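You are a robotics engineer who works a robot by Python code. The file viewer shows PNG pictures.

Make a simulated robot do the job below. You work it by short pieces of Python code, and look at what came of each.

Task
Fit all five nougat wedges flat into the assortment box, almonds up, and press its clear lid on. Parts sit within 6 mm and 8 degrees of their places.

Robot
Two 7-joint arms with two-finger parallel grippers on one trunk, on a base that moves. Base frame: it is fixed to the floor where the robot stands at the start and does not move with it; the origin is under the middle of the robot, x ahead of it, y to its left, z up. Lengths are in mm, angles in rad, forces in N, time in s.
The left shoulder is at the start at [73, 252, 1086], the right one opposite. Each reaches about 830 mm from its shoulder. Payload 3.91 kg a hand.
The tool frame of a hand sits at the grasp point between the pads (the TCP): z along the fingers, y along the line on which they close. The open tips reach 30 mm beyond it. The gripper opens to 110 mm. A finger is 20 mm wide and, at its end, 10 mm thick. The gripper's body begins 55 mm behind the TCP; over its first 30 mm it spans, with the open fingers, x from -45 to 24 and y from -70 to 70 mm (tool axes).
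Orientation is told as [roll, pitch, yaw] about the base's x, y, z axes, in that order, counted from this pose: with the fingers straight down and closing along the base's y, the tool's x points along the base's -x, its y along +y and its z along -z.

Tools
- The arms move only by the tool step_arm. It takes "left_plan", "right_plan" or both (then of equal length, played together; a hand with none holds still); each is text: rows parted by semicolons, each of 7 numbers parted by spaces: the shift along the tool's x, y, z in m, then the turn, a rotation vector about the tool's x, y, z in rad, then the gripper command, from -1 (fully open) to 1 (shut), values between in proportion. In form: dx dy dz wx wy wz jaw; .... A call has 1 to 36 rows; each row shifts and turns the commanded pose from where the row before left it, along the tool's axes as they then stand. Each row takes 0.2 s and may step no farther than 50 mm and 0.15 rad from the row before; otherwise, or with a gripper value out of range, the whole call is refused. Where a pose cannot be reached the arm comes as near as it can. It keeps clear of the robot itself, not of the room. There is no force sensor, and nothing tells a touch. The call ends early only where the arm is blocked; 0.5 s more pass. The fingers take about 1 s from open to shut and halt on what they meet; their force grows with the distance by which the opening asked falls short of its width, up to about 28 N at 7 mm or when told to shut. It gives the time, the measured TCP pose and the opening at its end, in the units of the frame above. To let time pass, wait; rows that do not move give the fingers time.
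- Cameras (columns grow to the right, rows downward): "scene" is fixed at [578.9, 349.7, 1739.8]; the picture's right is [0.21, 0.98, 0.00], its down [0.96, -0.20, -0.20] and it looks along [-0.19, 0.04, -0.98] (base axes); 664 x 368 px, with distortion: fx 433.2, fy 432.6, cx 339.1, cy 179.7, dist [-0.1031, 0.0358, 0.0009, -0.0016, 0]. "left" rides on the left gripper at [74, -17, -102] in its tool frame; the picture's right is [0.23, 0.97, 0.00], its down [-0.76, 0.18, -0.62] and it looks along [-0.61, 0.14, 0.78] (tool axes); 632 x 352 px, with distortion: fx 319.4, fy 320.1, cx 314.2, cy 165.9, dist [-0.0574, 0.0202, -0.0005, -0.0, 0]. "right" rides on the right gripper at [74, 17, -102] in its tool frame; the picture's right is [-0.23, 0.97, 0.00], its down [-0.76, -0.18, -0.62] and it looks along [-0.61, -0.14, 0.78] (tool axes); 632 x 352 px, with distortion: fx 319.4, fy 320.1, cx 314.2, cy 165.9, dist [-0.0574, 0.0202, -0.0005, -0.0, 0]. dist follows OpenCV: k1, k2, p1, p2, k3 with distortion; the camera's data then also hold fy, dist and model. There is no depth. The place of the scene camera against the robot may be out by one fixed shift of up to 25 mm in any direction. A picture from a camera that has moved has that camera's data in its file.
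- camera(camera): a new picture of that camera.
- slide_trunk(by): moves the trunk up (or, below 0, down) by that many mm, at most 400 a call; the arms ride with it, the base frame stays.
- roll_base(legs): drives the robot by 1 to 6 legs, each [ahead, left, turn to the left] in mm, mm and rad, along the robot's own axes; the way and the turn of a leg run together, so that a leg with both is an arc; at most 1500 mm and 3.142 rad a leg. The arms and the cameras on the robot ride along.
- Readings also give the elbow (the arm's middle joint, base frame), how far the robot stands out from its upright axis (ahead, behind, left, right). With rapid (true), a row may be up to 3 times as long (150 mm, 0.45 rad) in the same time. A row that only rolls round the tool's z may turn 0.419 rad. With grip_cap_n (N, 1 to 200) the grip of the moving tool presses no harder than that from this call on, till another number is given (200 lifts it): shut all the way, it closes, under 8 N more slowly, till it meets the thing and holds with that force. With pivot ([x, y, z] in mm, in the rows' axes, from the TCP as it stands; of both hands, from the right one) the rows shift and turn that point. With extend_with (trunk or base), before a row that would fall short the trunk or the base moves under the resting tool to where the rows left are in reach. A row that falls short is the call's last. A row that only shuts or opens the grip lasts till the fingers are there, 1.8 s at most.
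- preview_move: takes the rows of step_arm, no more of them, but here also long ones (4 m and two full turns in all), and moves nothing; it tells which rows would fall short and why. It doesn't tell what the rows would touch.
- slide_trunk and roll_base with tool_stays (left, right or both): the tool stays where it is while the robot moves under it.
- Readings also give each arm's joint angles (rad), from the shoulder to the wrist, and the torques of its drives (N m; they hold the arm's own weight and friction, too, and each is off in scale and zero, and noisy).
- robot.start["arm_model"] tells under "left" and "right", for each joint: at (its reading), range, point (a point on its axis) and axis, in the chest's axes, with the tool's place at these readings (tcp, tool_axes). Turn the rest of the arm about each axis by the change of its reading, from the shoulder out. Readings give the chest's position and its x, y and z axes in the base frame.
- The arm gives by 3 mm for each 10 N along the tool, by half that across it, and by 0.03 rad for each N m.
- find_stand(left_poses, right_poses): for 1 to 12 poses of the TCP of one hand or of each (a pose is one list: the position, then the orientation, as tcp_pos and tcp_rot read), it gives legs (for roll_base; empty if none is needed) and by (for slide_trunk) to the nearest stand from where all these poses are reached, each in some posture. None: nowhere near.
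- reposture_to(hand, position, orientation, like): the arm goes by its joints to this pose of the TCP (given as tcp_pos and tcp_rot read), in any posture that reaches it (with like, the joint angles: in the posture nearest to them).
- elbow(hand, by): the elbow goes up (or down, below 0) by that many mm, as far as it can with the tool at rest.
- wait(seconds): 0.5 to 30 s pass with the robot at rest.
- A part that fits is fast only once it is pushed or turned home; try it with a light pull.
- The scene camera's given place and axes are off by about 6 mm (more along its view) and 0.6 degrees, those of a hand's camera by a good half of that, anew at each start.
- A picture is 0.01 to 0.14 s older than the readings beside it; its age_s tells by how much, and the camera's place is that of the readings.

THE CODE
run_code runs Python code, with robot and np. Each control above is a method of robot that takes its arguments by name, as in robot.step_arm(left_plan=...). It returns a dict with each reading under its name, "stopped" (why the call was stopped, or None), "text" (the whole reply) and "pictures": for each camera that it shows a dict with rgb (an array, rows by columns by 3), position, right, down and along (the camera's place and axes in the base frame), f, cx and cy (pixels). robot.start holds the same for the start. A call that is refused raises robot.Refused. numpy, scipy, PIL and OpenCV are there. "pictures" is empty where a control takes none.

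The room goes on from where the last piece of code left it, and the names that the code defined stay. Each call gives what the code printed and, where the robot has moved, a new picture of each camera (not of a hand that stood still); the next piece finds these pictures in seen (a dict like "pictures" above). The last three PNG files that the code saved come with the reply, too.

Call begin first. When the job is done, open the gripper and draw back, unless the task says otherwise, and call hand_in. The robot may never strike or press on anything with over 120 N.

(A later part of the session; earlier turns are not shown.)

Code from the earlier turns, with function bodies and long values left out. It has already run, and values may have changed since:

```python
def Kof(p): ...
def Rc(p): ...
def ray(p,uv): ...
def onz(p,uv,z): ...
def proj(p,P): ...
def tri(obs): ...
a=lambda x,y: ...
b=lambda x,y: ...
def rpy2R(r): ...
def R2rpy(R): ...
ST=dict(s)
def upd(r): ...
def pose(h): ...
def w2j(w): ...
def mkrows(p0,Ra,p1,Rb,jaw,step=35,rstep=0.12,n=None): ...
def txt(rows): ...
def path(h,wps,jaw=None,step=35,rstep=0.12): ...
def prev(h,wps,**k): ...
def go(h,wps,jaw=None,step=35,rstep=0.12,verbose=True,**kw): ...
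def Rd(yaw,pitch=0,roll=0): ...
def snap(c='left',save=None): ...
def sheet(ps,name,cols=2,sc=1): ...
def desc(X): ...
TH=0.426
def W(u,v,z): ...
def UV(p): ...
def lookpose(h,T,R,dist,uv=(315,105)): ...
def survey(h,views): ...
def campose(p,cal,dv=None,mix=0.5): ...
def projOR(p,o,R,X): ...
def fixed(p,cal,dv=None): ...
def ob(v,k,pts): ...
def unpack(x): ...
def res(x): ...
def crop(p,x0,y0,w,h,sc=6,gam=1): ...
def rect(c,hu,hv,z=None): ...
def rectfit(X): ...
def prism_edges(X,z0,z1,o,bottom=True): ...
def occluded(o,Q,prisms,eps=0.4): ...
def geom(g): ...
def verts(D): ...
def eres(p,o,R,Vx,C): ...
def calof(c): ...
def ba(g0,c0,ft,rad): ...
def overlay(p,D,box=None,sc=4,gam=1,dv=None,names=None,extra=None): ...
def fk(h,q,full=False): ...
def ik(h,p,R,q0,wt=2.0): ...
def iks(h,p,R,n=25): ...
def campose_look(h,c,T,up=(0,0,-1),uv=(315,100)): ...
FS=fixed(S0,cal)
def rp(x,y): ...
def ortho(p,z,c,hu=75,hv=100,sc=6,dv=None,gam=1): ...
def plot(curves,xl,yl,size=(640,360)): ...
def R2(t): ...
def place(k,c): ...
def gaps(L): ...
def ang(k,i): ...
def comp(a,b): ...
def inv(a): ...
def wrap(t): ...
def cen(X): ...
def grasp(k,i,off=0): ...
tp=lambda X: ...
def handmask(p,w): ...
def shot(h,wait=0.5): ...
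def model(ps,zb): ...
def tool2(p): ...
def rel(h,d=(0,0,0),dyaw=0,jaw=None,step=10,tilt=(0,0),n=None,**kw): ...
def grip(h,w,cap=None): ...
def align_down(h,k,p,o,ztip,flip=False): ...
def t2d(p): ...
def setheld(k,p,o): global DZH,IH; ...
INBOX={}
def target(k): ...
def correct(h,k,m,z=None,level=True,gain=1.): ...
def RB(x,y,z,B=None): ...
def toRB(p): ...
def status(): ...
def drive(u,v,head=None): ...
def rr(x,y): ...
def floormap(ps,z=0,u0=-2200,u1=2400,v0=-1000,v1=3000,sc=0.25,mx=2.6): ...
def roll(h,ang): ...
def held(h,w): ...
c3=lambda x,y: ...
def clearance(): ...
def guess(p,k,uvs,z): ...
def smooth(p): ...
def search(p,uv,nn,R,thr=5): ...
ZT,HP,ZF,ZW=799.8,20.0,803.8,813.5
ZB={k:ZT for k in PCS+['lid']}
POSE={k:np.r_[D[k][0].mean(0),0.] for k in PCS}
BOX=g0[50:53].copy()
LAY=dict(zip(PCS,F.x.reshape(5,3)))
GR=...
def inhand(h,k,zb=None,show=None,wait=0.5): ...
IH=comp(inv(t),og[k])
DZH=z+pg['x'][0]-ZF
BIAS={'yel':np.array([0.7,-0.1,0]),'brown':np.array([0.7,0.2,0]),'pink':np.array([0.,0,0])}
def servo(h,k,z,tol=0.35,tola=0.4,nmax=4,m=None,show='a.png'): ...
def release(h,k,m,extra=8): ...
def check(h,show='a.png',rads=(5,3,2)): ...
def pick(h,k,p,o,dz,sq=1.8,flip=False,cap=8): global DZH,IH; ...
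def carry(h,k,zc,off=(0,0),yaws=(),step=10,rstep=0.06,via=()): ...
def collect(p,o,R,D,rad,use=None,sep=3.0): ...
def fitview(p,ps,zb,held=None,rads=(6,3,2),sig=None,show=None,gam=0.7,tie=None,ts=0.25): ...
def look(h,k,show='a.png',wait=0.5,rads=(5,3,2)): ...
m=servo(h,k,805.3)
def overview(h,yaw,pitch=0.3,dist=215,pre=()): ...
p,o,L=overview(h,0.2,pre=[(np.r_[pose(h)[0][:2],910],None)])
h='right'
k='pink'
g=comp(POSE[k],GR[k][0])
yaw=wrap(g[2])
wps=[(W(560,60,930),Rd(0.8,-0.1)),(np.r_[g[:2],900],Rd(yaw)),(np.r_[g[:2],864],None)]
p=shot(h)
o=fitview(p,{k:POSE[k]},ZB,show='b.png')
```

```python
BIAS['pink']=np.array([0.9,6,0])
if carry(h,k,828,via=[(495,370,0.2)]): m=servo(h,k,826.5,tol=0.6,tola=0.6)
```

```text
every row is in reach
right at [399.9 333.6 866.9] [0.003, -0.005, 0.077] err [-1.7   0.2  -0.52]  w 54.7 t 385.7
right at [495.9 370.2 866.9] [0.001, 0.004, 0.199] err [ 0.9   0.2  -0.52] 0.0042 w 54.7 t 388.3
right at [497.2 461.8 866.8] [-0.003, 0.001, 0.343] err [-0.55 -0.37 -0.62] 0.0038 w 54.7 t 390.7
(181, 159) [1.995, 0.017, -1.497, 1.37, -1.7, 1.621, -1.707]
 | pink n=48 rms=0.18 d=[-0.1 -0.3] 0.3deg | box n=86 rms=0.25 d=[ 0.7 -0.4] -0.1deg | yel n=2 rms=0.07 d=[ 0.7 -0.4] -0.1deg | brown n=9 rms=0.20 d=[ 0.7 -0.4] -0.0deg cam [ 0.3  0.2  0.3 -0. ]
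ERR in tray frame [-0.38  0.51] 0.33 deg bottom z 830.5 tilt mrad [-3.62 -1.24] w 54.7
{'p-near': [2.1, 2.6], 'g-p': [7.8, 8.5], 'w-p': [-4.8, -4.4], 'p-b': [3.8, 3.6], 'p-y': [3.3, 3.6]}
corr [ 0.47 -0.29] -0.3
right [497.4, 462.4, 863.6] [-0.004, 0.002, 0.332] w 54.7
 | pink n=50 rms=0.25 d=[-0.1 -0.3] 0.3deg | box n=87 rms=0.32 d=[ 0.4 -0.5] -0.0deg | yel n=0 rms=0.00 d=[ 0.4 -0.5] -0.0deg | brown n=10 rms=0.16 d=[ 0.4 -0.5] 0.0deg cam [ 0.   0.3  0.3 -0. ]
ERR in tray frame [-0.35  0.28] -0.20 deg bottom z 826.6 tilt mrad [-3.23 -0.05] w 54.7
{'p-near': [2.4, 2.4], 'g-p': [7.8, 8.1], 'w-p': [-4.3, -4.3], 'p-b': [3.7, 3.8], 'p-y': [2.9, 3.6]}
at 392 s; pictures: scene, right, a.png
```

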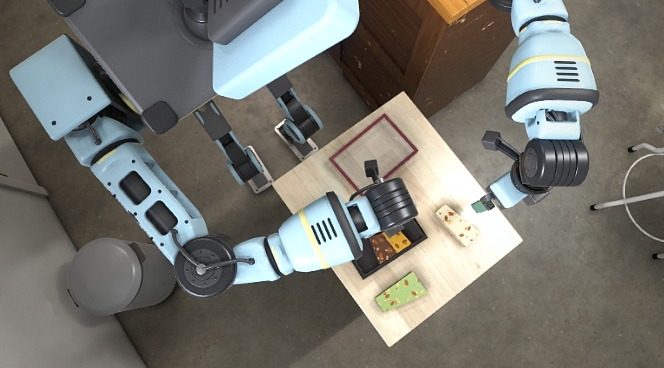

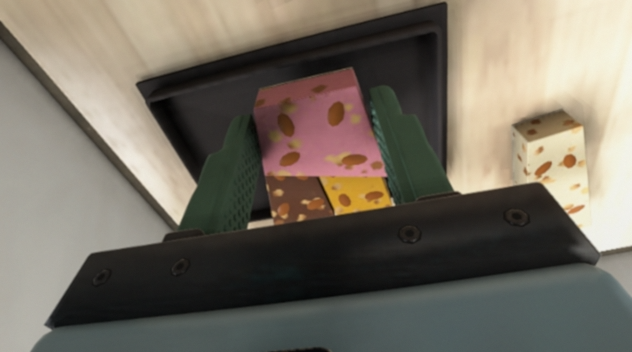

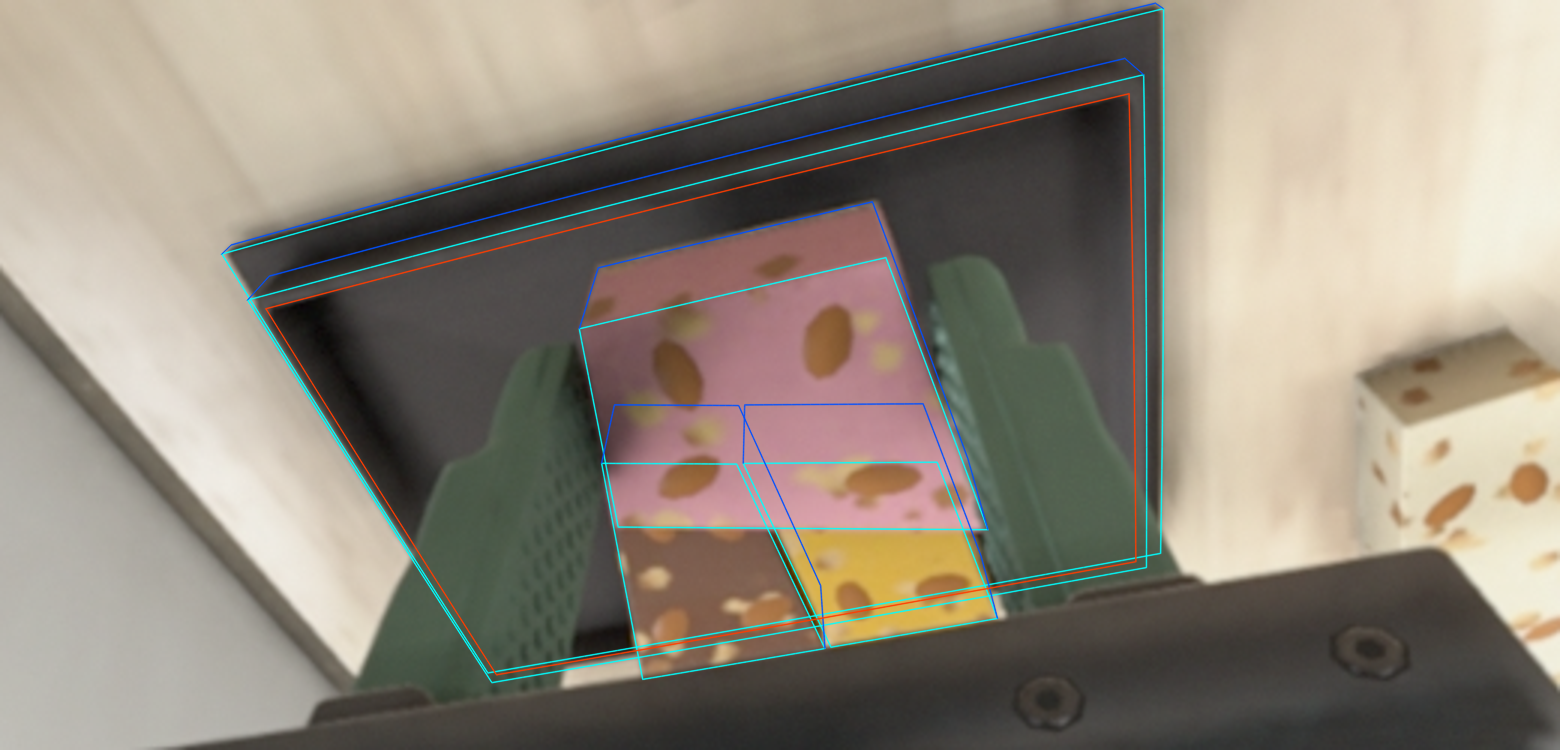

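```python
correct(h,k,m,816,level=False,gain=0.9);m=look(h,k,None)
assert min(m['g']['p-near'])>1.2 and min(m['g']['p-y'])>1.2
correct(h,k,m,805.8,level=False,gain=0.7);m=look(h,k,None)
BIAS['pink']=np.array([0.,0,0]);m=look(h,k,None,0);correct(h,k,m,805.3,level=False,gain=0.85);m=servo(h,k,805.3)
```

```text
corr [ 0.39 -0.14] 0.18
right [498.4, 461.5, 853.6] [-0.003, 0.0, 0.34] w 54.7
 | pink n=50 rms=0.23 d=[-0.2 -0.3] 0.1deg | box n=74 rms=0.18 d=[0.3 0.2] -0.1deg | yel n=0 rms=0.00 d=[0.3 0.1] -0.1deg | brown n=7 rms=0.14 d=[0.3 0.1] -0.1deg cam [ 0.3 -0.2  0.1 -0. ]
ERR in tray frame [ 0.19 -0.77] 0.14 deg bottom z 816.5 tilt mrad [-2.17  0.73] w 54.7
{'p-near': [2.8, 3.1], 'g-p': [6.8, 7.3], 'w-p': [-3.4, -3.1], 'p-b': [2.9, 2.8], 'p-y': [2.3, 2.8]}
corr [-0.31  0.47] -0.1
right [497.3, 462.1, 842.2] [-0.003, 0.0, 0.34] w 54.7
 | pink n=38 rms=0.23 d=[-0.3 -0.3] -0.0deg | box n=73 rms=0.19 d=[-0.2 -0.2] -0.1deg | yel n=4 rms=0.14 d=[-0.1 -0.3] -0.1deg | brown n=3 rms=0.10 d=[-0.2 -0.3] -0.1deg cam [ 0.7 -0.3  0.2  0.1]
ERR in tray frame [0.55 0.13] 0.04 deg bottom z 805.6 tilt mrad [-1.92 -0.89] w 54.7
{'p-near': [3.2, 3.4], 'g-p': [7.7, 8.3], 'w-p': [-4.1, -4.0], 'p-b': [2.8, 2.8], 'p-y': [2.1, 2.7]}
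 | pink n=38 rms=0.23 d=[-0.3 -0.3] -0.0deg | box n=73 rms=0.20 d=[-0.2 -0.2] -0.1deg | yel n=4 rms=0.13 d=[-0.1 -0.3] -0.1deg | brown n=3 rms=0.10 d=[-0.2 -0.3] -0.1deg cam [ 0.7 -0.3  0.2  0.1]
ERR in tray frame [1.45 6.13] 0.05 deg bottom z 805.6 tilt mrad [-1.92 -0.89] w 54.7
{'p-near': [3.2, 3.4], 'g-p': [7.7, 8.3], 'w-p': [-4.1, -4.0], 'p-b': [2.8, 2.7], 'p-y': [2.1, 2.7]}
corr [ 0.63 -5.32] -0.04
right [498.6, 457.5, 842.1] [-0.003, -0.002, 0.34] w 54.7
 | pink n=46 rms=0.21 d=[-0.3 -0.2] 0.2deg | box n=75 rms=0.16 d=[-0.1 -0.1] -0.1deg | yel n=0 rms=0.00 d=[-0.1 -0.1] -0.1deg | brown n=7 rms=0.15 d=[-0.1 -0.1] -0.1deg cam [ 0.5 -0.1  0.1 -0. ]
ERR in tray frame [-0.28  1.04] 0.27 deg bottom z 805.3 tilt mrad [-2.45  1.03] w 54.7
{'p-near': [1.4, 1.7], 'g-p': [2.3, 3.0], 'w-p': [0.5, 0.8], 'p-b': [3.2, 3.0], 'p-y': [2.7, 3.0]}
corr [ 0.55 -0.78] -0.25
right [499.3, 455.7, 843.1] [-0.002, 0.002, 0.332] w 54.7
 | pink n=26 rms=0.17 d=[-0.4 -0.4] -0.8deg | box n=75 rms=0.16 d=[ 0.1 -0.1] -0.1deg | yel n=0 rms=0.00 d=[ 0.2 -0.1] -0.1deg | brown n=7 rms=0.20 d=[ 0.1 -0.1] -0.1deg cam [-0.1 -0.1  0.2 -0. ]
ERR in tray frame [-0.11 -0.54] -1.28 deg bottom z 806.2 tilt mrad [-2.34  0.81] w 54.7
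{'p-near': [2.1, 1.3], 'g-p': [1.3, 0.9], 'w-p': [3.0, 1.9], 'p-b': [2.6, 3.1], 'p-y': [1.1, 2.4]}
corr [-0.04  0.43] 1.15
right [499.0, 455.4, 841.1] [0.004, -0.006, 0.349] w 54.7
 | pink n=28 rms=0.20 d=[-0.3 -0.2] -0.7deg | box n=75 rms=0.16 d=[ 0.5 -0. ] -0.0deg | yel n=0 rms=0.00 d=[ 0.5 -0. ] -0.0deg | brown n=8 rms=0.17 d=[ 0.5 -0. ] -0.1deg cam [ 0.4 -0.1  0.2 -0.1]
ERR in tray frame [-0.14 -0.48] -0.11 deg bottom z 804.9 tilt mrad [ 4.1  -5.16] w 54.7
{'p-near': [1.6, 1.7], 'g-p': [1.0, 1.4], 'w-p': [2.2, 2.2], 'p-b': [2.7, 2.7], 'p-y': [1.9, 2.5]}
corr [-0.03  0.44] 0.1
right [499.2, 456.2, 842.3] [0.003, -0.006, 0.349] w 54.7
 | pink n=28 rms=0.14 d=[-0.3 -0.4] -1.0deg | box n=75 rms=0.16 d=[0.3 0.1] -0.0deg | yel n=0 rms=0.00 d=[0.3 0.1] -0.0deg | brown n=8 rms=0.17 d=[0.3 0.1] -0.0deg cam [-0.  -0.1  0.2 -0. ]
ERR in tray frame [ 0.2  -0.22] -0.47 deg bottom z 805.1 tilt mrad [ 4.09 -5.16] w 54.7
{'p-near': [2.1, 1.9], 'g-p': [1.4, 1.6], 'w-p': [2.2, 1.9], 'p-b': [2.4, 2.6], 'p-y': [1.4, 2.2]}
corr [-0.23  0.1 ] 0.42
right [500.3, 455.8, 841.5] [0.002, 0.007, 0.36] w 54.7
 | pink n=27 rms=0.11 d=[-0.4 -0.4] -1.0deg | box n=74 rms=0.16 d=[ 0.3 -0.2] -0.0deg | yel n=0 rms=0.00 d=[ 0.3 -0.2] -0.0deg | brown n=8 rms=0.13 d=[ 0.3 -0.2] -0.0deg cam [ 0.5 -0.1  0.2 -0. ]
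ERR in tray frame [ 0.47 -0.25] 0.03 deg bottom z 804.9 tilt mrad [2.38 7.25] w 54.7
{'p-near': [2.2, 2.4], 'g-p': [1.3, 1.8], 'w-p': [2.0, 2.2], 'p-b': [2.2, 2.1], 'p-y': [1.5, 2.0]}
at 400 s; pictures: scene, right, a.png
```

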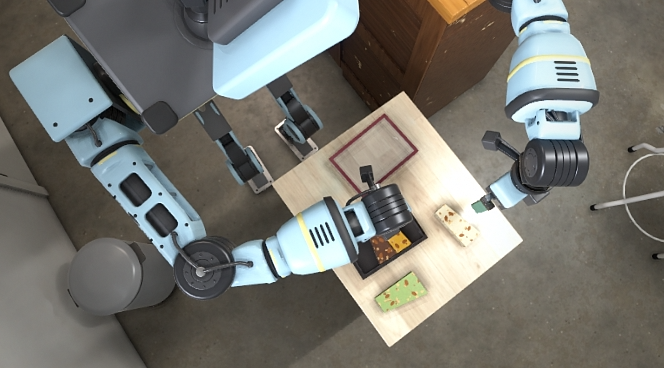

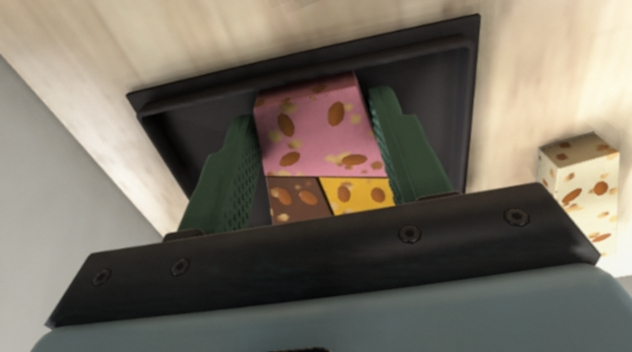

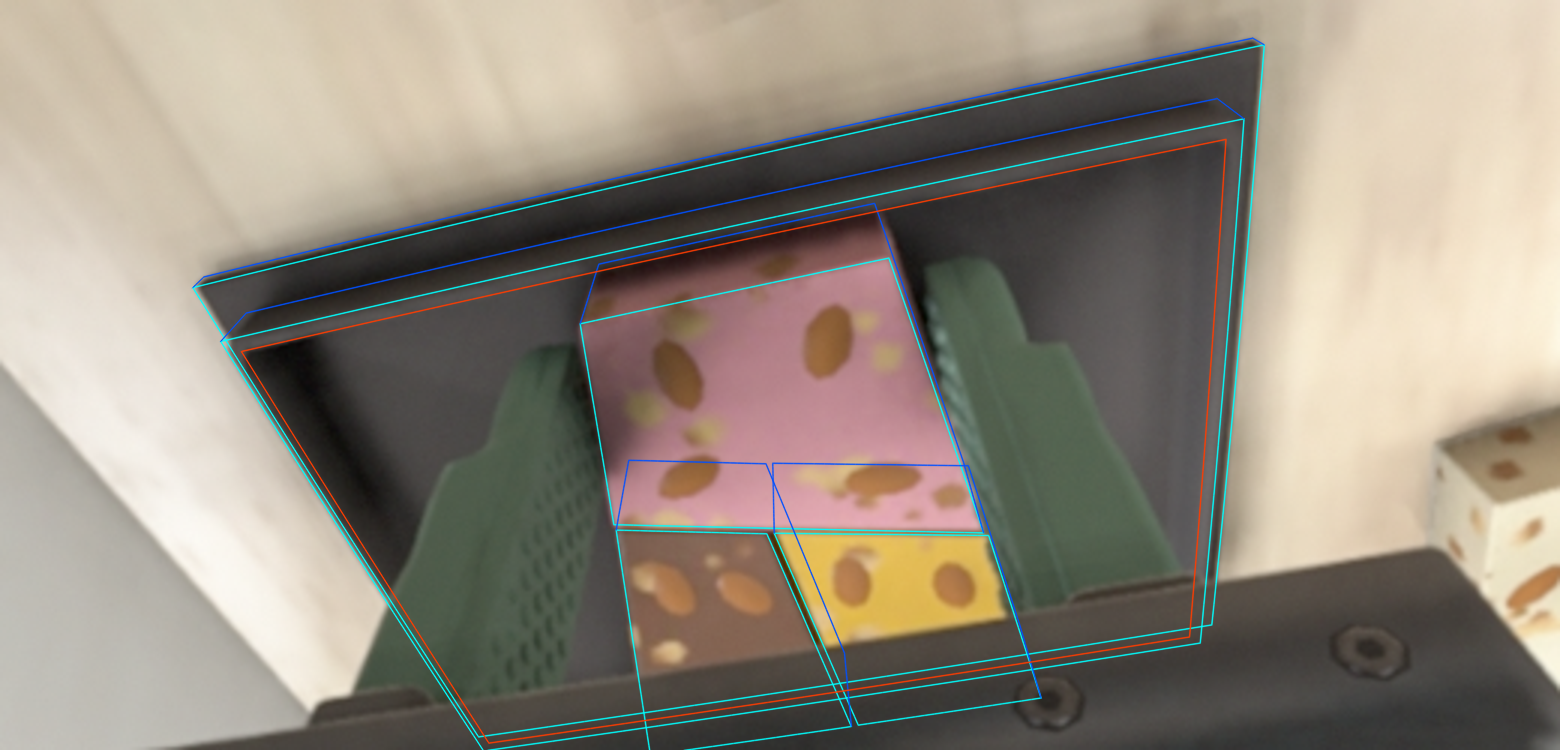

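```python
def look(h,k,show='a.png',wait=0.5,rads=(5,3,2),sh=0.25):
    p=shot(h,wait);t,z=t2d(p);ps={k:comp(t,IH),'box':BOX};zb={k:z-DZH}
    for kk,c in INBOX.items(): ps[kk]=comp(BOX,c);zb[kk]=ZF
    sig={kk:2 for kk in ps};sig[k]=sh
    o=fitview(p,ps,zb,held=k,show=show,sig=sig,rads=rads,tie=dict(INBOX))
    L={kk:comp(inv(o['box']),o[kk]) for kk in o if kk!='box'}
    e=L[k]-(LAY[k]+BIAS.get(k,0));e[2]=wrap(e[2]);zz=zb[k]+p['x'][0]+p['x'][3]*0.5
    print('ERR in tray frame',e[:2],'%.2f deg'%np.degrees(e[2]),'bottom z %.1f'%zz,'tilt mrad',R2rpy(tool2(p)[1])[:2]*1000,'w',p['w'])
    LL=dict(LAY);LL.update(INBOX);LL.update(L);G_=gaps(LL);print({a_:b_.round(1).tolist() for a_,b_ in G_.items() if k[0] in a_.split('-')})
    return dict(p=p,o=o,e=e,z=zz,L=L,t=t,g=G_)
rel(h,[0,0,0.3],-0.013);m=look(h,k,None)
p,o,L=release(h,k,m)
p,o,L=overview(h,0.55,pitch=0.35,dist=225,pre=[(np.r_[pose(h)[0][:2],910],None)]);INBOX.update(L)
```

```text
right [500.3, 456.6, 842.7] [0.002, 0.007, 0.35] w 54.7
 | pink n=26 rms=0.24 d=[-0.1 -0.1] 0.0deg | box n=75 rms=0.16 d=[ 0.5 -0.2] -0.1deg | yel n=0 rms=0.00 d=[ 0.5 -0.2] -0.1deg | brown n=8 rms=0.15 d=[ 0.4 -0.3] -0.1deg cam [ 0.3 -0.1  0.1 -0.2]
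ERR in tray frame [0.81 0.  ] 0.55 deg bottom z 805.7 tilt mrad [2.14 6.81] w 54.7
{'p-near': [2.3, 2.9], 'g-p': [1.5, 2.3], 'w-p': [1.5, 2.1], 'p-b': [1.9, 1.6], 'p-y': [1.5, 1.7]}
right [499.4, 456.0, 841.0] [0.004, 0.007, 0.348] w 54.7
grip 62.4 None
right [499.1, 457.0, 852.1] [0.004, 0.007, 0.348] w 62.4
right [500.1, 457.7, 876.7] [0.004, 0.007, 0.348] w 62.4
 | box n=80 rms=0.11 d=[1.  0.1] -0.1deg | yel n=20 rms=0.07 d=[1. 0.] -0.3deg | brown n=25 rms=0.38 d=[ 1.1 -0.2] 0.1deg | pink n=55 rms=0.29 d=[ 1.  -0.3] -0.3deg cam [-0.  -0.1  0.4  0. ]
yel off layout [ 0.64 -0.04] -0.07
brown off layout [ 0.87 -0.11] 0.14
pink off layout [ 0.68 -0.34] 0.32
{'p-near': [2.3, 2.7], 'b-far': [0.9, 1.0], 'y-far': [1.1, 0.9], 'g-p': [1.2, 1.9], 'g-b': [1.5, 1.6], 'w-p': [2.0, 2.4], 'w-y': [1.8, 1.4], 'p-b': [2.0, 1.9], 'p-y': [1.5, 1.7], 'b-y': [1.6, 1.5]}
right at [534.  468.6 916.8] [-0.004, 0.351, 0.549] err [-0.83  0.2  -0.24] 0.0039 w 110.1 t 406.5
 | box n=134 rms=0.12 d=[ 0.4 -0.2] -0.1deg | yel n=15 rms=0.24 d=[1.8 0.3] -0.3deg | brown n=16 rms=0.21 d=[ 0.1 -0.4] -0.0deg | pink n=54 rms=0.27 d=[ 0.6 -0.3] -0.4deg cam [-0.1 -0.   0.2  0. ]
yel off layout [2.09 0.03] -0.06
brown off layout [0.5  0.07] 0.02
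pink off layout [ 0.95 -0.18] 0.21
{'p-near': [2.6, 2.9], 'b-far': [1.4, 1.3], 'y-far': [-0.4, -0.6], 'g-p': [1.4, 2.0], 'g-b': [1.7, 1.7], 'w-p': [1.9, 2.2], 'w-y': [2.0, 1.5], 'p-b': [1.4, 1.3], 'p-y': [2.6, 2.9], 'b-y': [1.2, 1.2]}
at 407 s; pictures: scene, right, a.png
```

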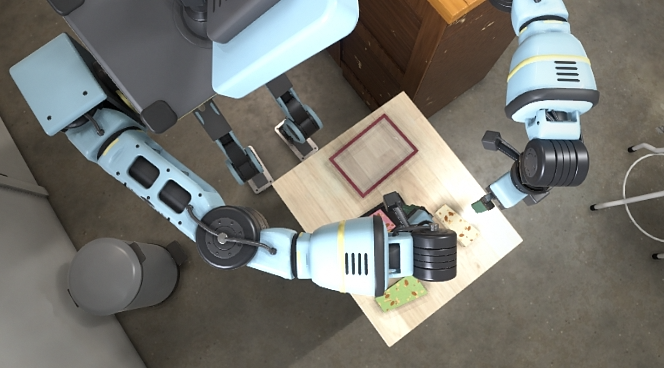

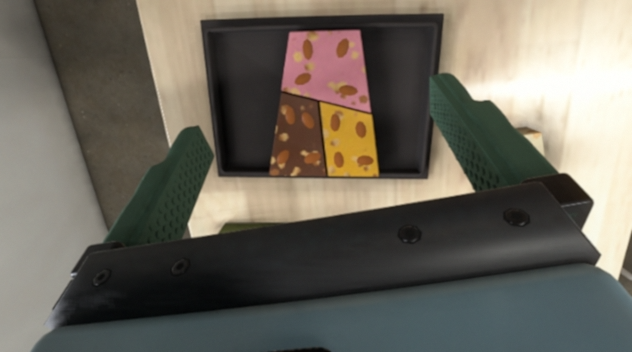

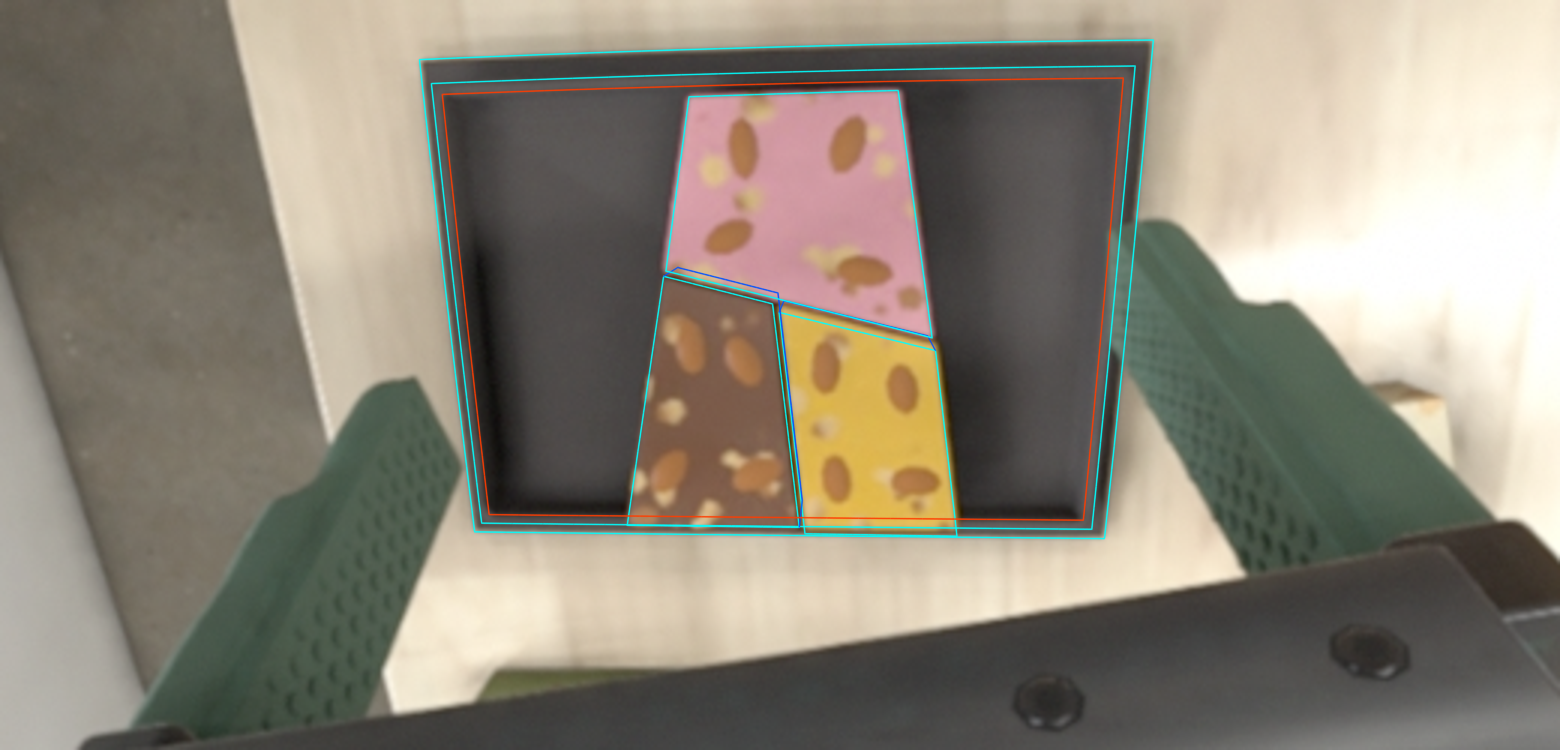

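```python
INBOX={'yel':LAY['yel']+[0.65,0,0.001],'brown':LAY['brown']+[0.8,0,0.001],'pink':LAY['pink']+[0.8,-0.25,0.004]}
go('right',[(W(600,60,960),Rd(TH)),(W(560,-60,980),Rd(TH))])
r=drive(144,78)
h='left';k='white';g=comp(POSE[k],GR[k][0]);yaw=wrap(g[2]);print(yaw)
wps=[(np.r_[g[:2],920],Rd(1.2)),(np.r_[g[:2],900],Rd(yaw)),(np.r_[g[:2],864],None)];tx=prev(h,wps);print(tx)
if 'every row' in tx:
    go(h,wps,jaw=-1,step=25);print(ST['left_joint angles'],clearance())
    p=shot(h);o=fitview(p,{k:POSE[k]},ZB,show='b.png')
```

```text
right at [533.2 176.6 981.6] [-0.001, 0.004, 0.427] err [-1.54 -0.17  1.6 ] 0.0042 w 110.1 t 409.4
[[4.119472080340243, -69.5470406050875, 0]] None
base uv [147.11  81.93] head 0.003 out [654.0, 307.0, 508.0, 561.0] chest [  54.87   -1.68 1094.  ] travel [-348.0, 166.0]
  left tcp [745.93 352.02 978.  ] rb [599.63 268.29 978.  ] elbow [ 482.47  511.22 1177.1 ] rb [ 336.65  428.27 1177.1 ] [ 2.49  0.65 -1.93  1.36  1.89 -1.51  0.61]
  right tcp [ 564.17 -128.63  981.9 ] rb [ 416.43 -211.81  981.9 ] elbow [ 451.78 -411.14 1113.1 ] rb [ 303.2  -493.98 1113.1 ] [ 2.2   0.89 -1.39  2.16 -1.37  1.75 -1.85]
2.0744053808322853
every row is in reach
left at [543.5 625.8 867. ] [0.004, 0.003, 2.069] err [ 1.41 -1.13  3.  ]  w 109.5 t 415.1
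[2.391, 0.588, -2.128, 1.353, 1.902, -1.246, 2.281] (203, 217)
 | white n=109 rms=0.28 d=[-0.2  1. ] 0.1deg cam [ 0.5 -0.1 -0.1  0. ]
at 416 s; pictures: scene, right, left, b.png
```

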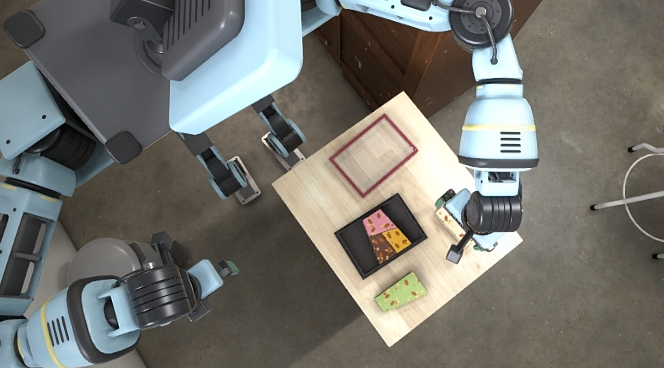

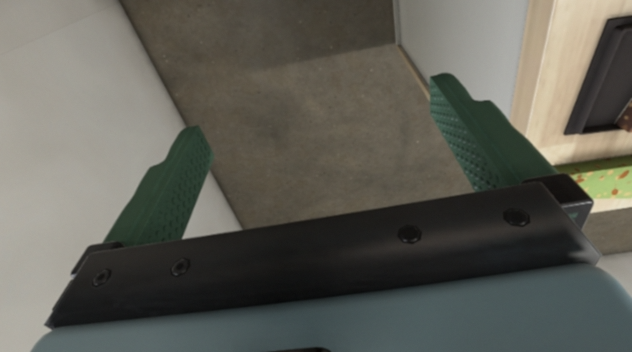

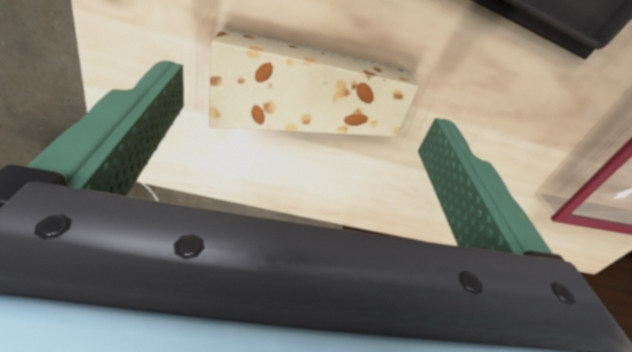

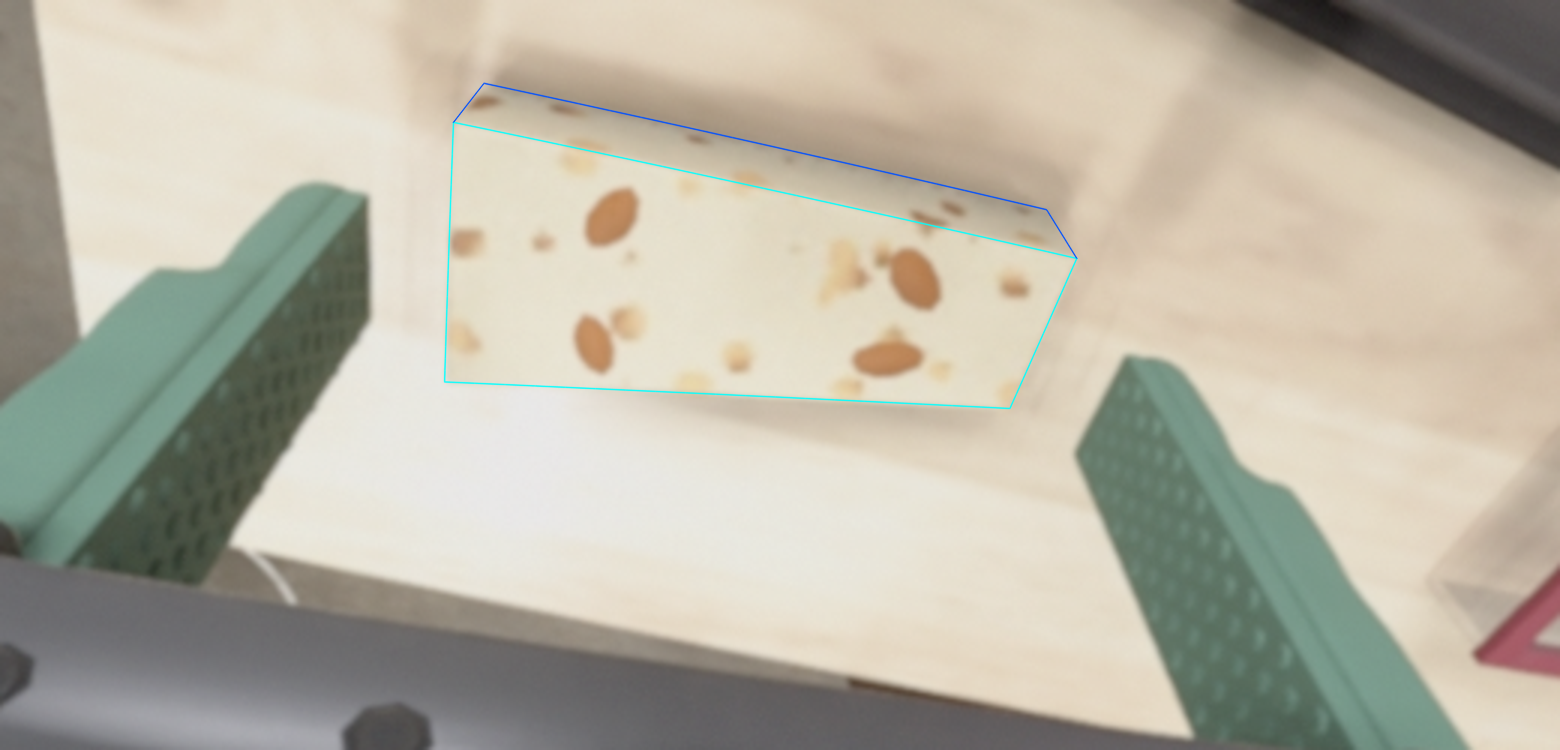

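```python
pick(h,k,p,o,11.3,sq=2.2,cap=9)
```

```text
left [541.8, 627.9, 864.8] [-0.005, -0.002, 2.079] w 109.5
left [541.4, 626.6, 839.3] [-0.003, -0.002, 2.079] w 109.5
 | white n=111 rms=0.33 d=[-0.1 -0.4] 0.0deg cam [-0.  -0.3 -0.   0. ]
residual [0.61 0.4  0.65]
grip 98.7 None
 | white n=93 rms=0.30 d=[-0.2 -0. ] 0.1deg cam [ 0.3 -0.3 -0.   0. ]
IH [ 0.57 -0.04] -118.92390792339381 40.17683322678806
left [541.2, 628.7, 843.6] [-0.003, -0.002, 2.079] w 98.7
 | white n=90 rms=0.31 d=[-0.  0.] 0.0deg cam [ 0.  -0.3 -0.  -0. ]
  t=420.5 w=98.7 in hand [ 0.61 -0.04] -118.92 dz -0.05
 | white n=92 rms=0.34 d=[-0.   0.1] 0.0deg cam [ 0.  -0.4 -0.  -0.1]
  t=422.5 w=98.7 in hand [ 0.65 -0.08] -118.88 dz -0.09
at 422 s; pictures: scene, left, a.png
```

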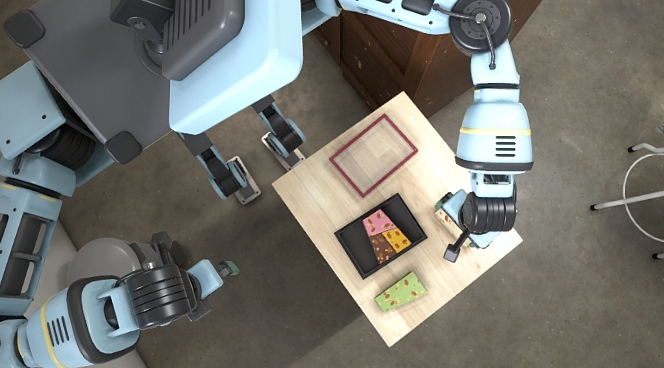

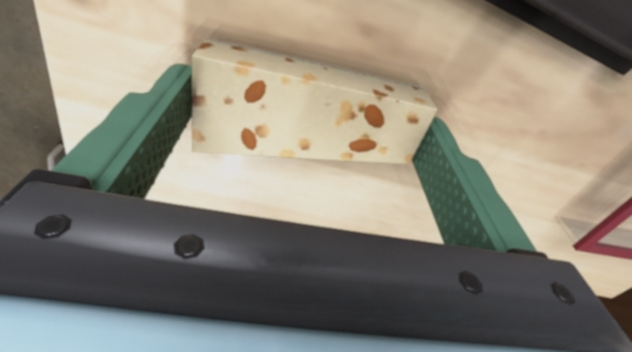

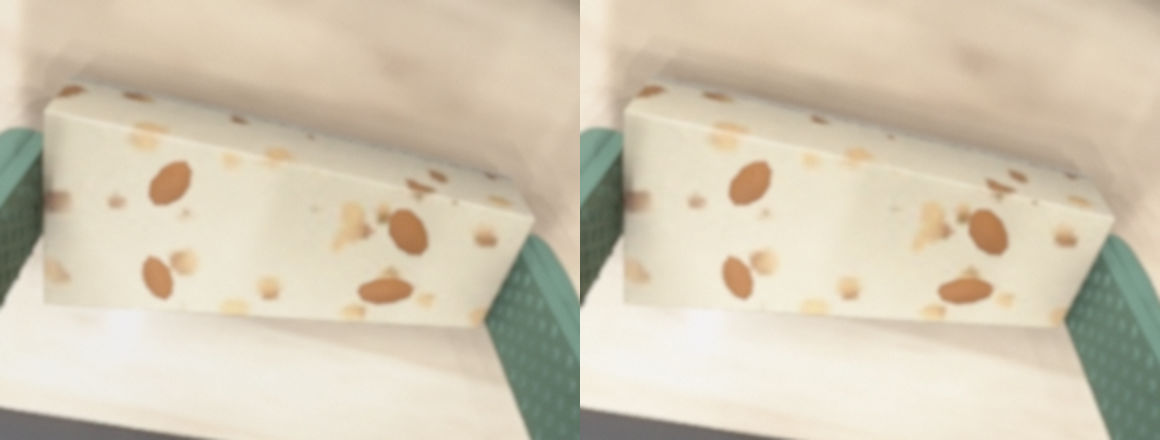

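```python
if carry(h,k,828,via=[(535,605,1.0),(525,580,-0.1)]): m=servo(h,k,826,tol=0.4,tola=0.3,nmax=5)
```

```text
every row is in reach
left at [540.  627.7 871. ] [-0.003, -0.002, 2.079] err [-1.2  -0.9  -0.18]  w 98.7 t 423.4
left at [536.5 603.9 869.4] [0.005, 0.002, 1.0] err [ 1.5  -1.1  -1.78] 0.0054 w 98.7 t 427.3
left at [525.5 581.2 871.8] [0.0, -0.004, -0.097] err [0.5  1.2  0.62] 0.005 w 98.7 t 431.4
left at [509.4 514.8 873. ] [0.0, -0.002, -1.214] err [-0.88 -0.68  1.82] 0.0022 w 98.7 t 435.5
(190, 209) [2.302, 0.616, -1.899, 1.712, 1.7, -1.333, -0.593]
 | white n=87 rms=0.49 d=[ 0.3 -0.3] -0.1deg | box n=69 rms=0.18 d=[-0.3 -1. ] -0.0deg | yel n=0 rms=0.00 d=[-0.3 -1. ] -0.0deg | brown n=14 rms=0.49 d=[-0.3 -0.8] -0.1deg | pink n=25 rms=0.13 d=[-0.2 -1. ] -0.0deg cam [ 0.4 -0.3  0.1 -0.1]
ERR in tray frame [-0.  0.] 0.04 deg bottom z 832.9 tilt mrad [ 0.29 -2.34] w 98.7
{'w-end': [1.5, 1.7], 'w-far': [1.8, 2.1], 'w-near': [2.0, 1.9], 'w-p': [2.0, 2.3], 'w-y': [1.7, 1.4]}
corr [ 0. -0.] -0.03
left [509.5, 515.4, 867.3] [-0.001, -0.002, -1.212] w 98.7
 | white n=83 rms=0.48 d=[ 0.3 -0.3] -0.1deg | box n=69 rms=0.13 d=[-0.6 -0.5] -0.0deg | yel n=0 rms=0.00 d=[-0.6 -0.5] -0.0deg | brown n=3 rms=0.57 d=[-0.6 -0.5] -0.1deg | pink n=26 rms=0.12 d=[-0.5 -0.5] -0.0deg cam [-0.3 -0.2  0.3 -0.1]
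ERR in tray frame [-0.05  0.22] 0.06 deg bottom z 827.0 tilt mrad [ 0.49 -2.2 ] w 98.7
{'w-end': [1.3, 1.5], 'w-far': [1.8, 2.1], 'w-near': [1.9, 1.8], 'w-p': [2.2, 2.5], 'w-y': [2.0, 1.6]}
corr [ 0.11 -0.17] -0.05
left [509.8, 513.9, 865.3] [0.0, -0.002, -1.212] w 98.7
 | white n=83 rms=0.47 d=[ 0.3 -0.3] -0.1deg | box n=68 rms=0.11 d=[-0.3 -1.4] -0.0deg | yel n=0 rms=0.00 d=[-0.3 -1.4] -0.0deg | brown n=0 rms=0.00 d=[-0.3 -1.4] -0.0deg | pink n=26 rms=0.12 d=[-0.2 -1.3] -0.1deg cam [-0.1 -0.   0.4 -0.1]
ERR in tray frame [-0.01  0.27] 0.04 deg bottom z 825.7 tilt mrad [ 0.53 -3.26] w 98.7
{'w-end': [1.2, 1.4], 'w-far': [1.8, 2.1], 'w-near': [2.0, 1.9], 'w-p': [2.3, 2.5], 'w-y': [2.0, 1.6]}
at 438 s; pictures: scene, left, a.png
```

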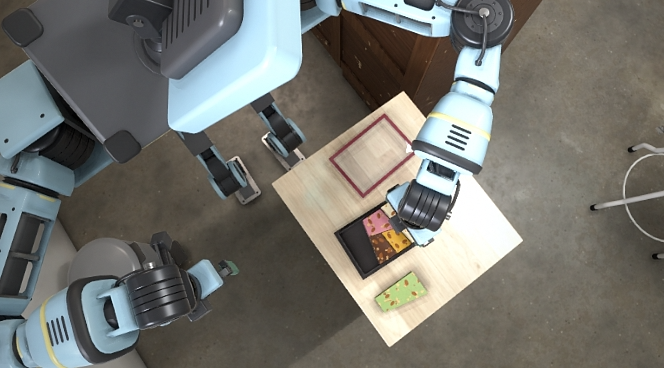

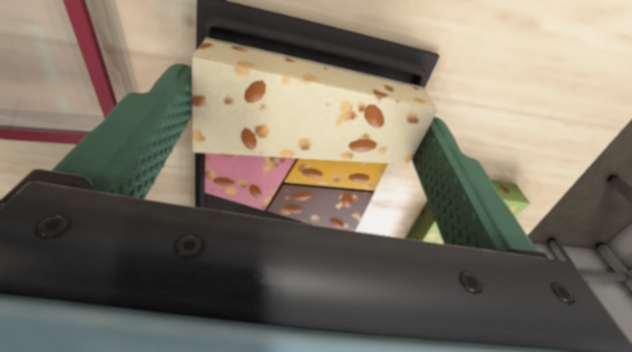

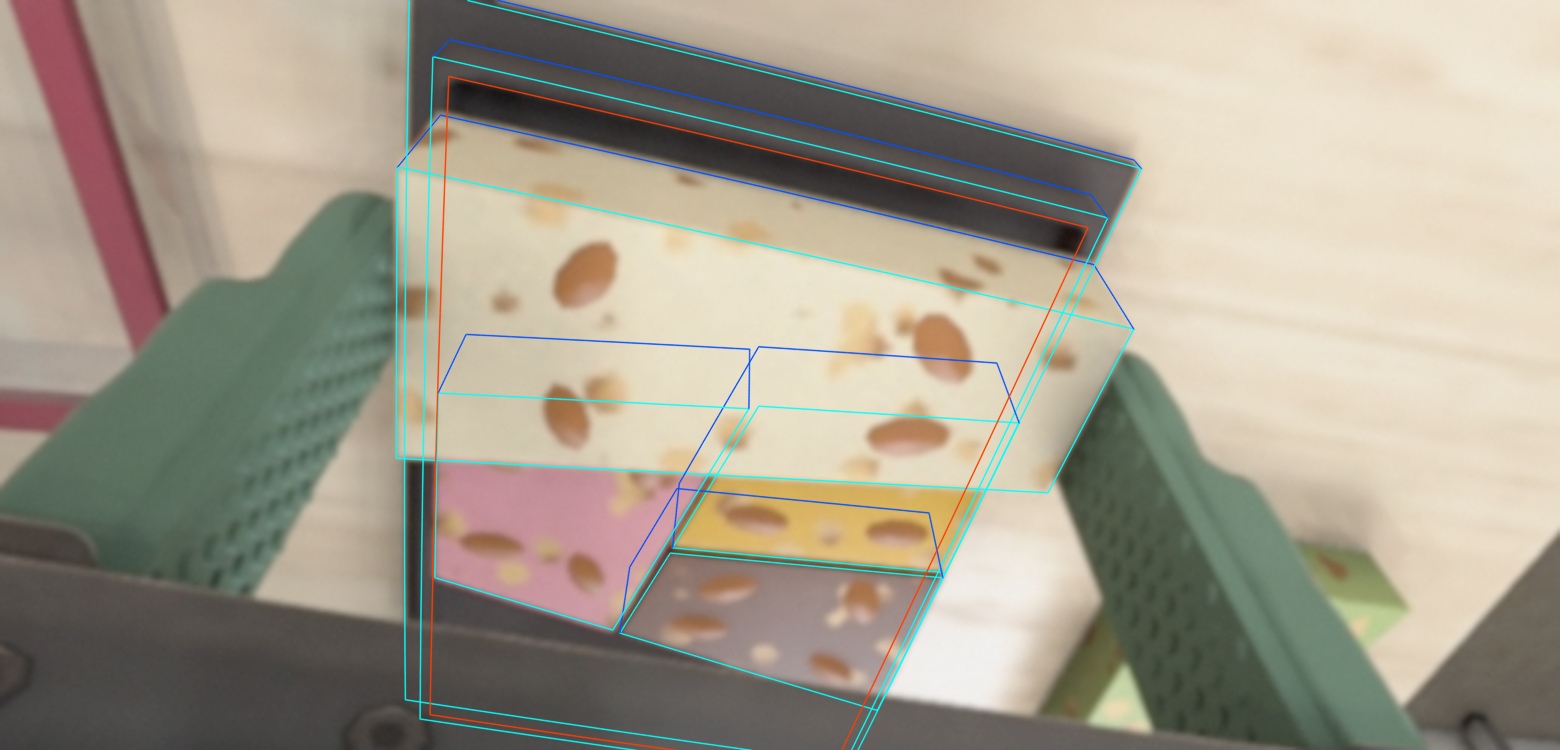

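```python
rel(h,[0,0,821-m['z']],step=2.5);m=look(h,k,None)
BIAS[k]=np.array([0,-0.3,0]);m['e'][1]+=0.3
correct(h,k,m,815.5,level=False,gain=0.8);m=look(h,k,None)
if np.abs(m['e'][:2]).max()>0.6: correct(h,k,m,None,level=False,gain=0.8);m=look(h,k,None)
assert min(np.concatenate([m['g'][q] for q in('w-end','w-far','w-near')]))>0.9
rel(h,[0,0,811-m['z']],step=2);m=look(h,k,'a.png',sh=1.5)
```

```text
left [509.5, 515.0, 859.1] [0.0, -0.002, -1.212] w 98.7
 | white n=85 rms=0.47 d=[ 0.3 -0.2] -0.1deg | box n=70 rms=0.23 d=[ 0.1 -1.3] -0.0deg | yel n=0 rms=0.00 d=[ 0.1 -1.2] -0.0deg | brown n=1 rms=0.19 d=[ 0.1 -1.3] -0.0deg | pink n=20 rms=0.26 d=[ 0.1 -1.1] -0.0deg cam [ 0.4 -0.3  0.7 -0.1]
ERR in tray frame [-0.57  0.39] 0.01 deg bottom z 819.8 tilt mrad [ 1.19 -2.34] w 98.7
{'w-end': [1.1, 1.3], 'w-far': [2.4, 2.6], 'w-near': [1.5, 1.3], 'w-p': [2.3, 2.6], 'w-y': [2.2, 1.8]}
corr [ 0.62 -0.36] -0.01
left [510.4, 514.4, 855.4] [-0.003, 0.002, -1.219] w 98.7
 | white n=85 rms=0.43 d=[ 0.1 -0.2] 0.0deg | box n=75 rms=0.51 d=[ 0.4 -1. ] -0.0deg | yel n=0 rms=0.00 d=[ 0.4 -0.9] -0.0deg | brown n=1 rms=0.15 d=[ 0.4 -1. ] -0.0deg | pink n=19 rms=0.23 d=[ 0.4 -0.9] -0.0deg cam [-0.   0.1  0.4 -0.1]
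ERR in tray frame [-0.38 -0.08] -0.24 deg bottom z 815.4 tilt mrad [-3.   -0.38] w 98.7
{'w-end': [2.1, 1.8], 'w-far': [2.2, 2.4], 'w-near': [1.7, 1.4], 'w-p': [1.6, 2.1], 'w-y': [1.2, 1.0]}
left [511.5, 514.6, 850.4] [-0.003, 0.0, -1.219] w 98.7
 | white n=87 rms=0.39 d=[ 0.2 -0.4] 0.1deg | box n=62 rms=0.14 d=[ 0.4 -0.8] -0.0deg | yel n=10 rms=0.10 d=[ 0.4 -0.8] -0.0deg | brown n=3 rms=0.15 d=[ 0.4 -0.8] -0.0deg | pink n=14 rms=0.11 d=[ 0.5 -0.7] -0.0deg cam [ 0.8 -0.4  0.1 -0.3]
ERR in tray frame [ 0.44 -0.34] -0.18 deg bottom z 811.2 tilt mrad [-3.11  0.89] w 98.7
{'w-end': [2.3, 2.2], 'w-far': [1.4, 1.6], 'w-near': [2.5, 2.2], 'w-p': [1.3, 1.7], 'w-y': [0.8, 0.6]}
at 442 s; pictures: scene, left, a.png
```

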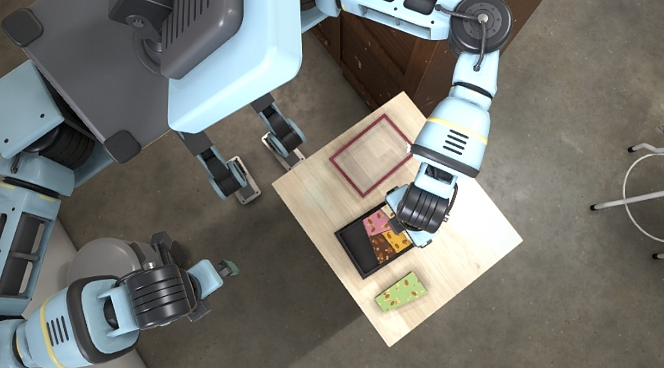

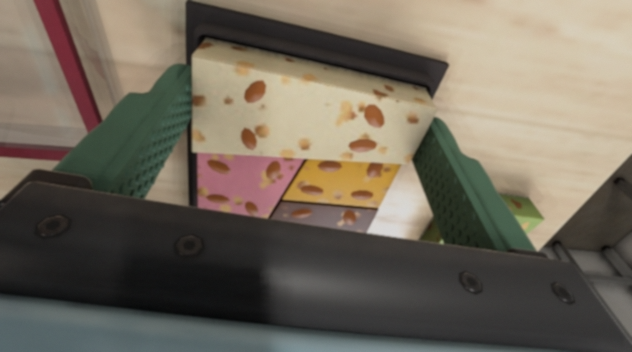

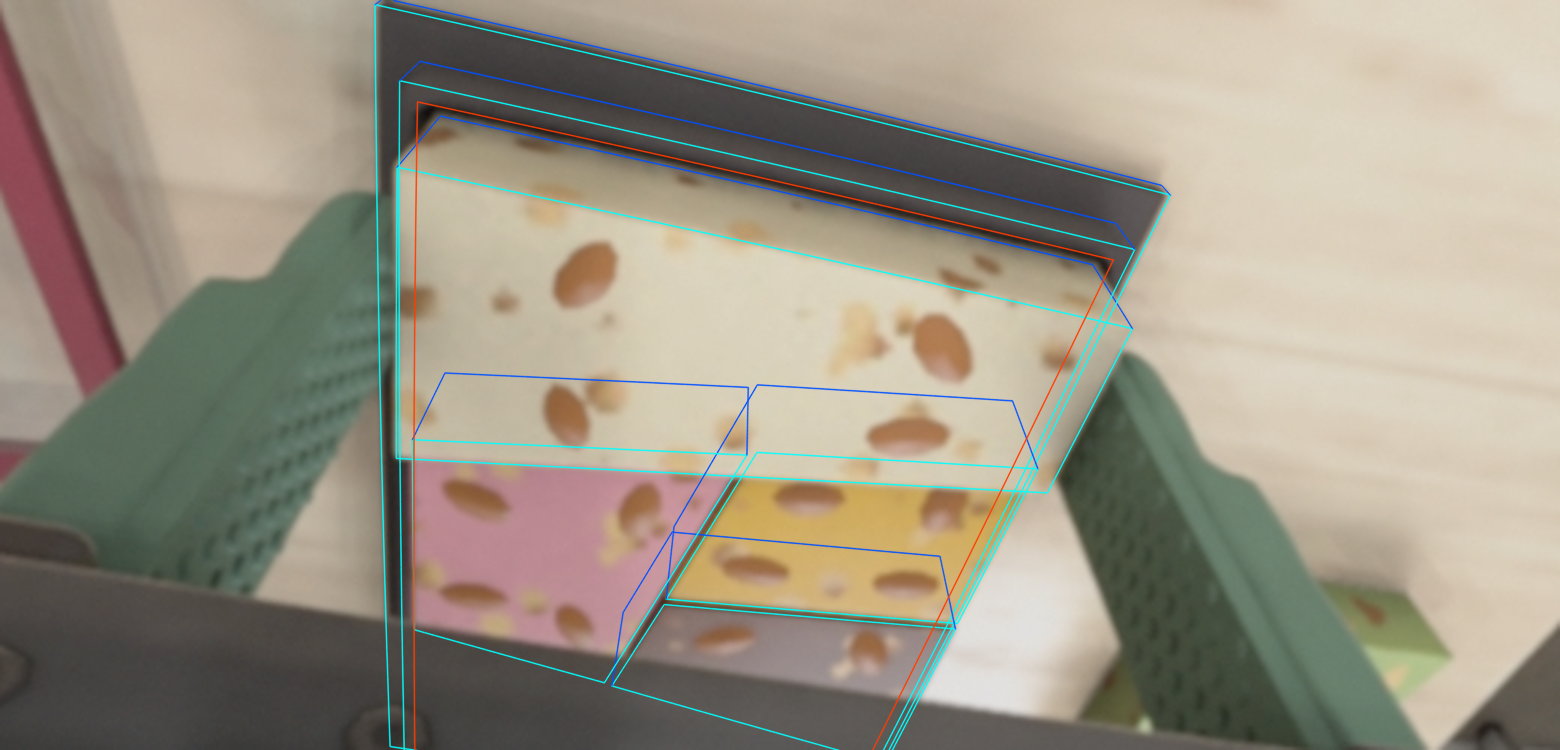

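```python
BIAS[k]=np.array([0,0.2,0]);m['e'][1]-=0.5
correct(h,k,m,805,level=False,gain=0.8);m=look(h,k,None)
def check(h,show='a.png',rads=(4,3,2)):
    p=shot(h);ps={'box':BOX};ps.update({kk:comp(BOX,c) for kk,c in INBOX.items()})
    o=fitview(p,ps,{kk:ZF for kk in INBOX},show=show,sig={kk:2 for kk in ps},rads=rads,tie=dict(INBOX),ts=0.6)
    L={kk:comp(inv(o['box']),o[kk]) for kk in INBOX}
    for kk in L: e=L[kk]-LAY[kk];print(kk,'off layout',e[:2],np.degrees(wrap(e[2])).round(2))
    LL=dict(LAY);LL.update(L);print({a_:b_.round(1).tolist() for a_,b_ in gaps(LL).items() if any(kk[0] in a_.split('-') for kk in L)})
    return p,o,L
m['L'][k][2]=LAY[k][2]+m['e'][2]
p,o,L=release(h,k,m,extra=9);INBOX['white']=L['white']
ps=snap('scene');print(onz(FS,[(376,298),(385,312),(427,292),(411,271)],819.8))
POSE['green']=guess(dict(ps,name='S0'),'green',[(374.3,297.2),(383.7,311.3),(427,291),(411.3,270.8)],819.8);print(POSE['green'])
k='green';g=comp(POSE[k],GR[k][0]);yaw=wrap(g[2]);print(yaw)
wps=[(np.r_[pose(h)[0][:2],900],None),(np.r_[g[:2],890],Rd(yaw)),(np.r_[g[:2],866],None)];tx=prev(h,wps);print(tx)
if 'every row' in tx:
    go(h,wps,jaw=-1,step=25);print(ST['left_joint angles'],clearance())
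    p=shot(h);o=fitview(p,{k:POSE[k]},ZB,show='b.png',rads=(10,5,3,2))
```

```text
corr [-0.57  0.51] 0.14
left [511.2, 515.2, 845.7] [-0.003, 0.0, -1.219] w 98.7
 | white n=50 rms=0.32 d=[ 0.1 -0.2] 0.2deg | box n=61 rms=0.12 d=[ 0.  -0.9] -0.1deg | yel n=12 rms=0.08 d=[ 0.1 -0.9] -0.1deg | brown n=2 rms=0.28 d=[ 0.1 -0.9] -0.1deg | pink n=17 rms=0.14 d=[ 0.1 -0.9] -0.0deg cam [ 0.3  0.4 -0.   0.1]
ERR in tray frame [ 0.45 -0.6 ] 0.05 deg bottom z 805.6 tilt mrad [-3.03 -0.13] w 98.7
{'w-end': [1.9, 2.1], 'w-far': [1.3, 1.6], 'w-near': [2.5, 2.3], 'w-p': [1.4, 1.8], 'w-y': [1.3, 0.9]}
left [509.3, 514.5, 844.5] [-0.001, 0.0, -1.219] w 98.7
grip 107.7 None
left [510.2, 515.4, 855.1] [-0.001, 0.002, -1.219] w 108.0
left [510.7, 516.4, 880.5] [-0.001, 0.0, -1.219] w 108.0
 | box n=99 rms=0.45 d=[-0.2 -0.6] 0.1deg | yel n=0 rms=0.00 d=[-0.2 -0.6] 0.0deg | brown n=19 rms=0.47 d=[-0.2 -0.4] -0.1deg | pink n=30 rms=0.10 d=[ 0.1 -0.6] -0.1deg | white n=89 rms=0.18 d=[-0.8 -0.7] -0.2deg cam [0.2 0.  0.2 0. ]
yel off layout [0.68 0.04] 0.05
brown off layout [0.87 0.22] -0.12
pink off layout [ 1.13 -0.28] 0.1
white off layout [-0.06 -0.24] -0.17
{'w-end': [1.9, 1.8], 'w-far': [1.9, 2.1], 'w-near': [2.0, 1.7], 'p-near': [2.8, 3.1], 'b-far': [1.0, 0.9], 'y-far': [1.0, 0.8], 'g-p': [1.4, 1.9], 'g-b': [2.0, 1.8], 'w-p': [1.9, 2.2], 'w-y': [1.3, 1.1], 'p-b': [1.5, 1.4], 'p-y': [0.9, 1.4], 'b-y': [1.2, 1.4]}
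[[656.43 422.6  819.8 ]
 [688.35 434.69 819.8 ]
 [667.52 530.27 819.8 ]
 [617.79 507.33 819.8 ]]
[656.41 472.72  -0.  ]
0.39995117252550205
every row is in reach
left at [657.8 473.9 866. ] [-0.001, 0.001, 0.406] err [1.96 1.45 0.  ]  w 108.0 t 450.4
[2.149, 0.106, -1.869, 0.881, 1.803, -1.384, 0.717] (272, 300)
 | green n=124 rms=0.27 d=[3.2 0.1] -0.6deg cam [-0.1 -0.1 -0.4  0. ]
at 451 s; pictures: scene, left, a.png, b.png
```

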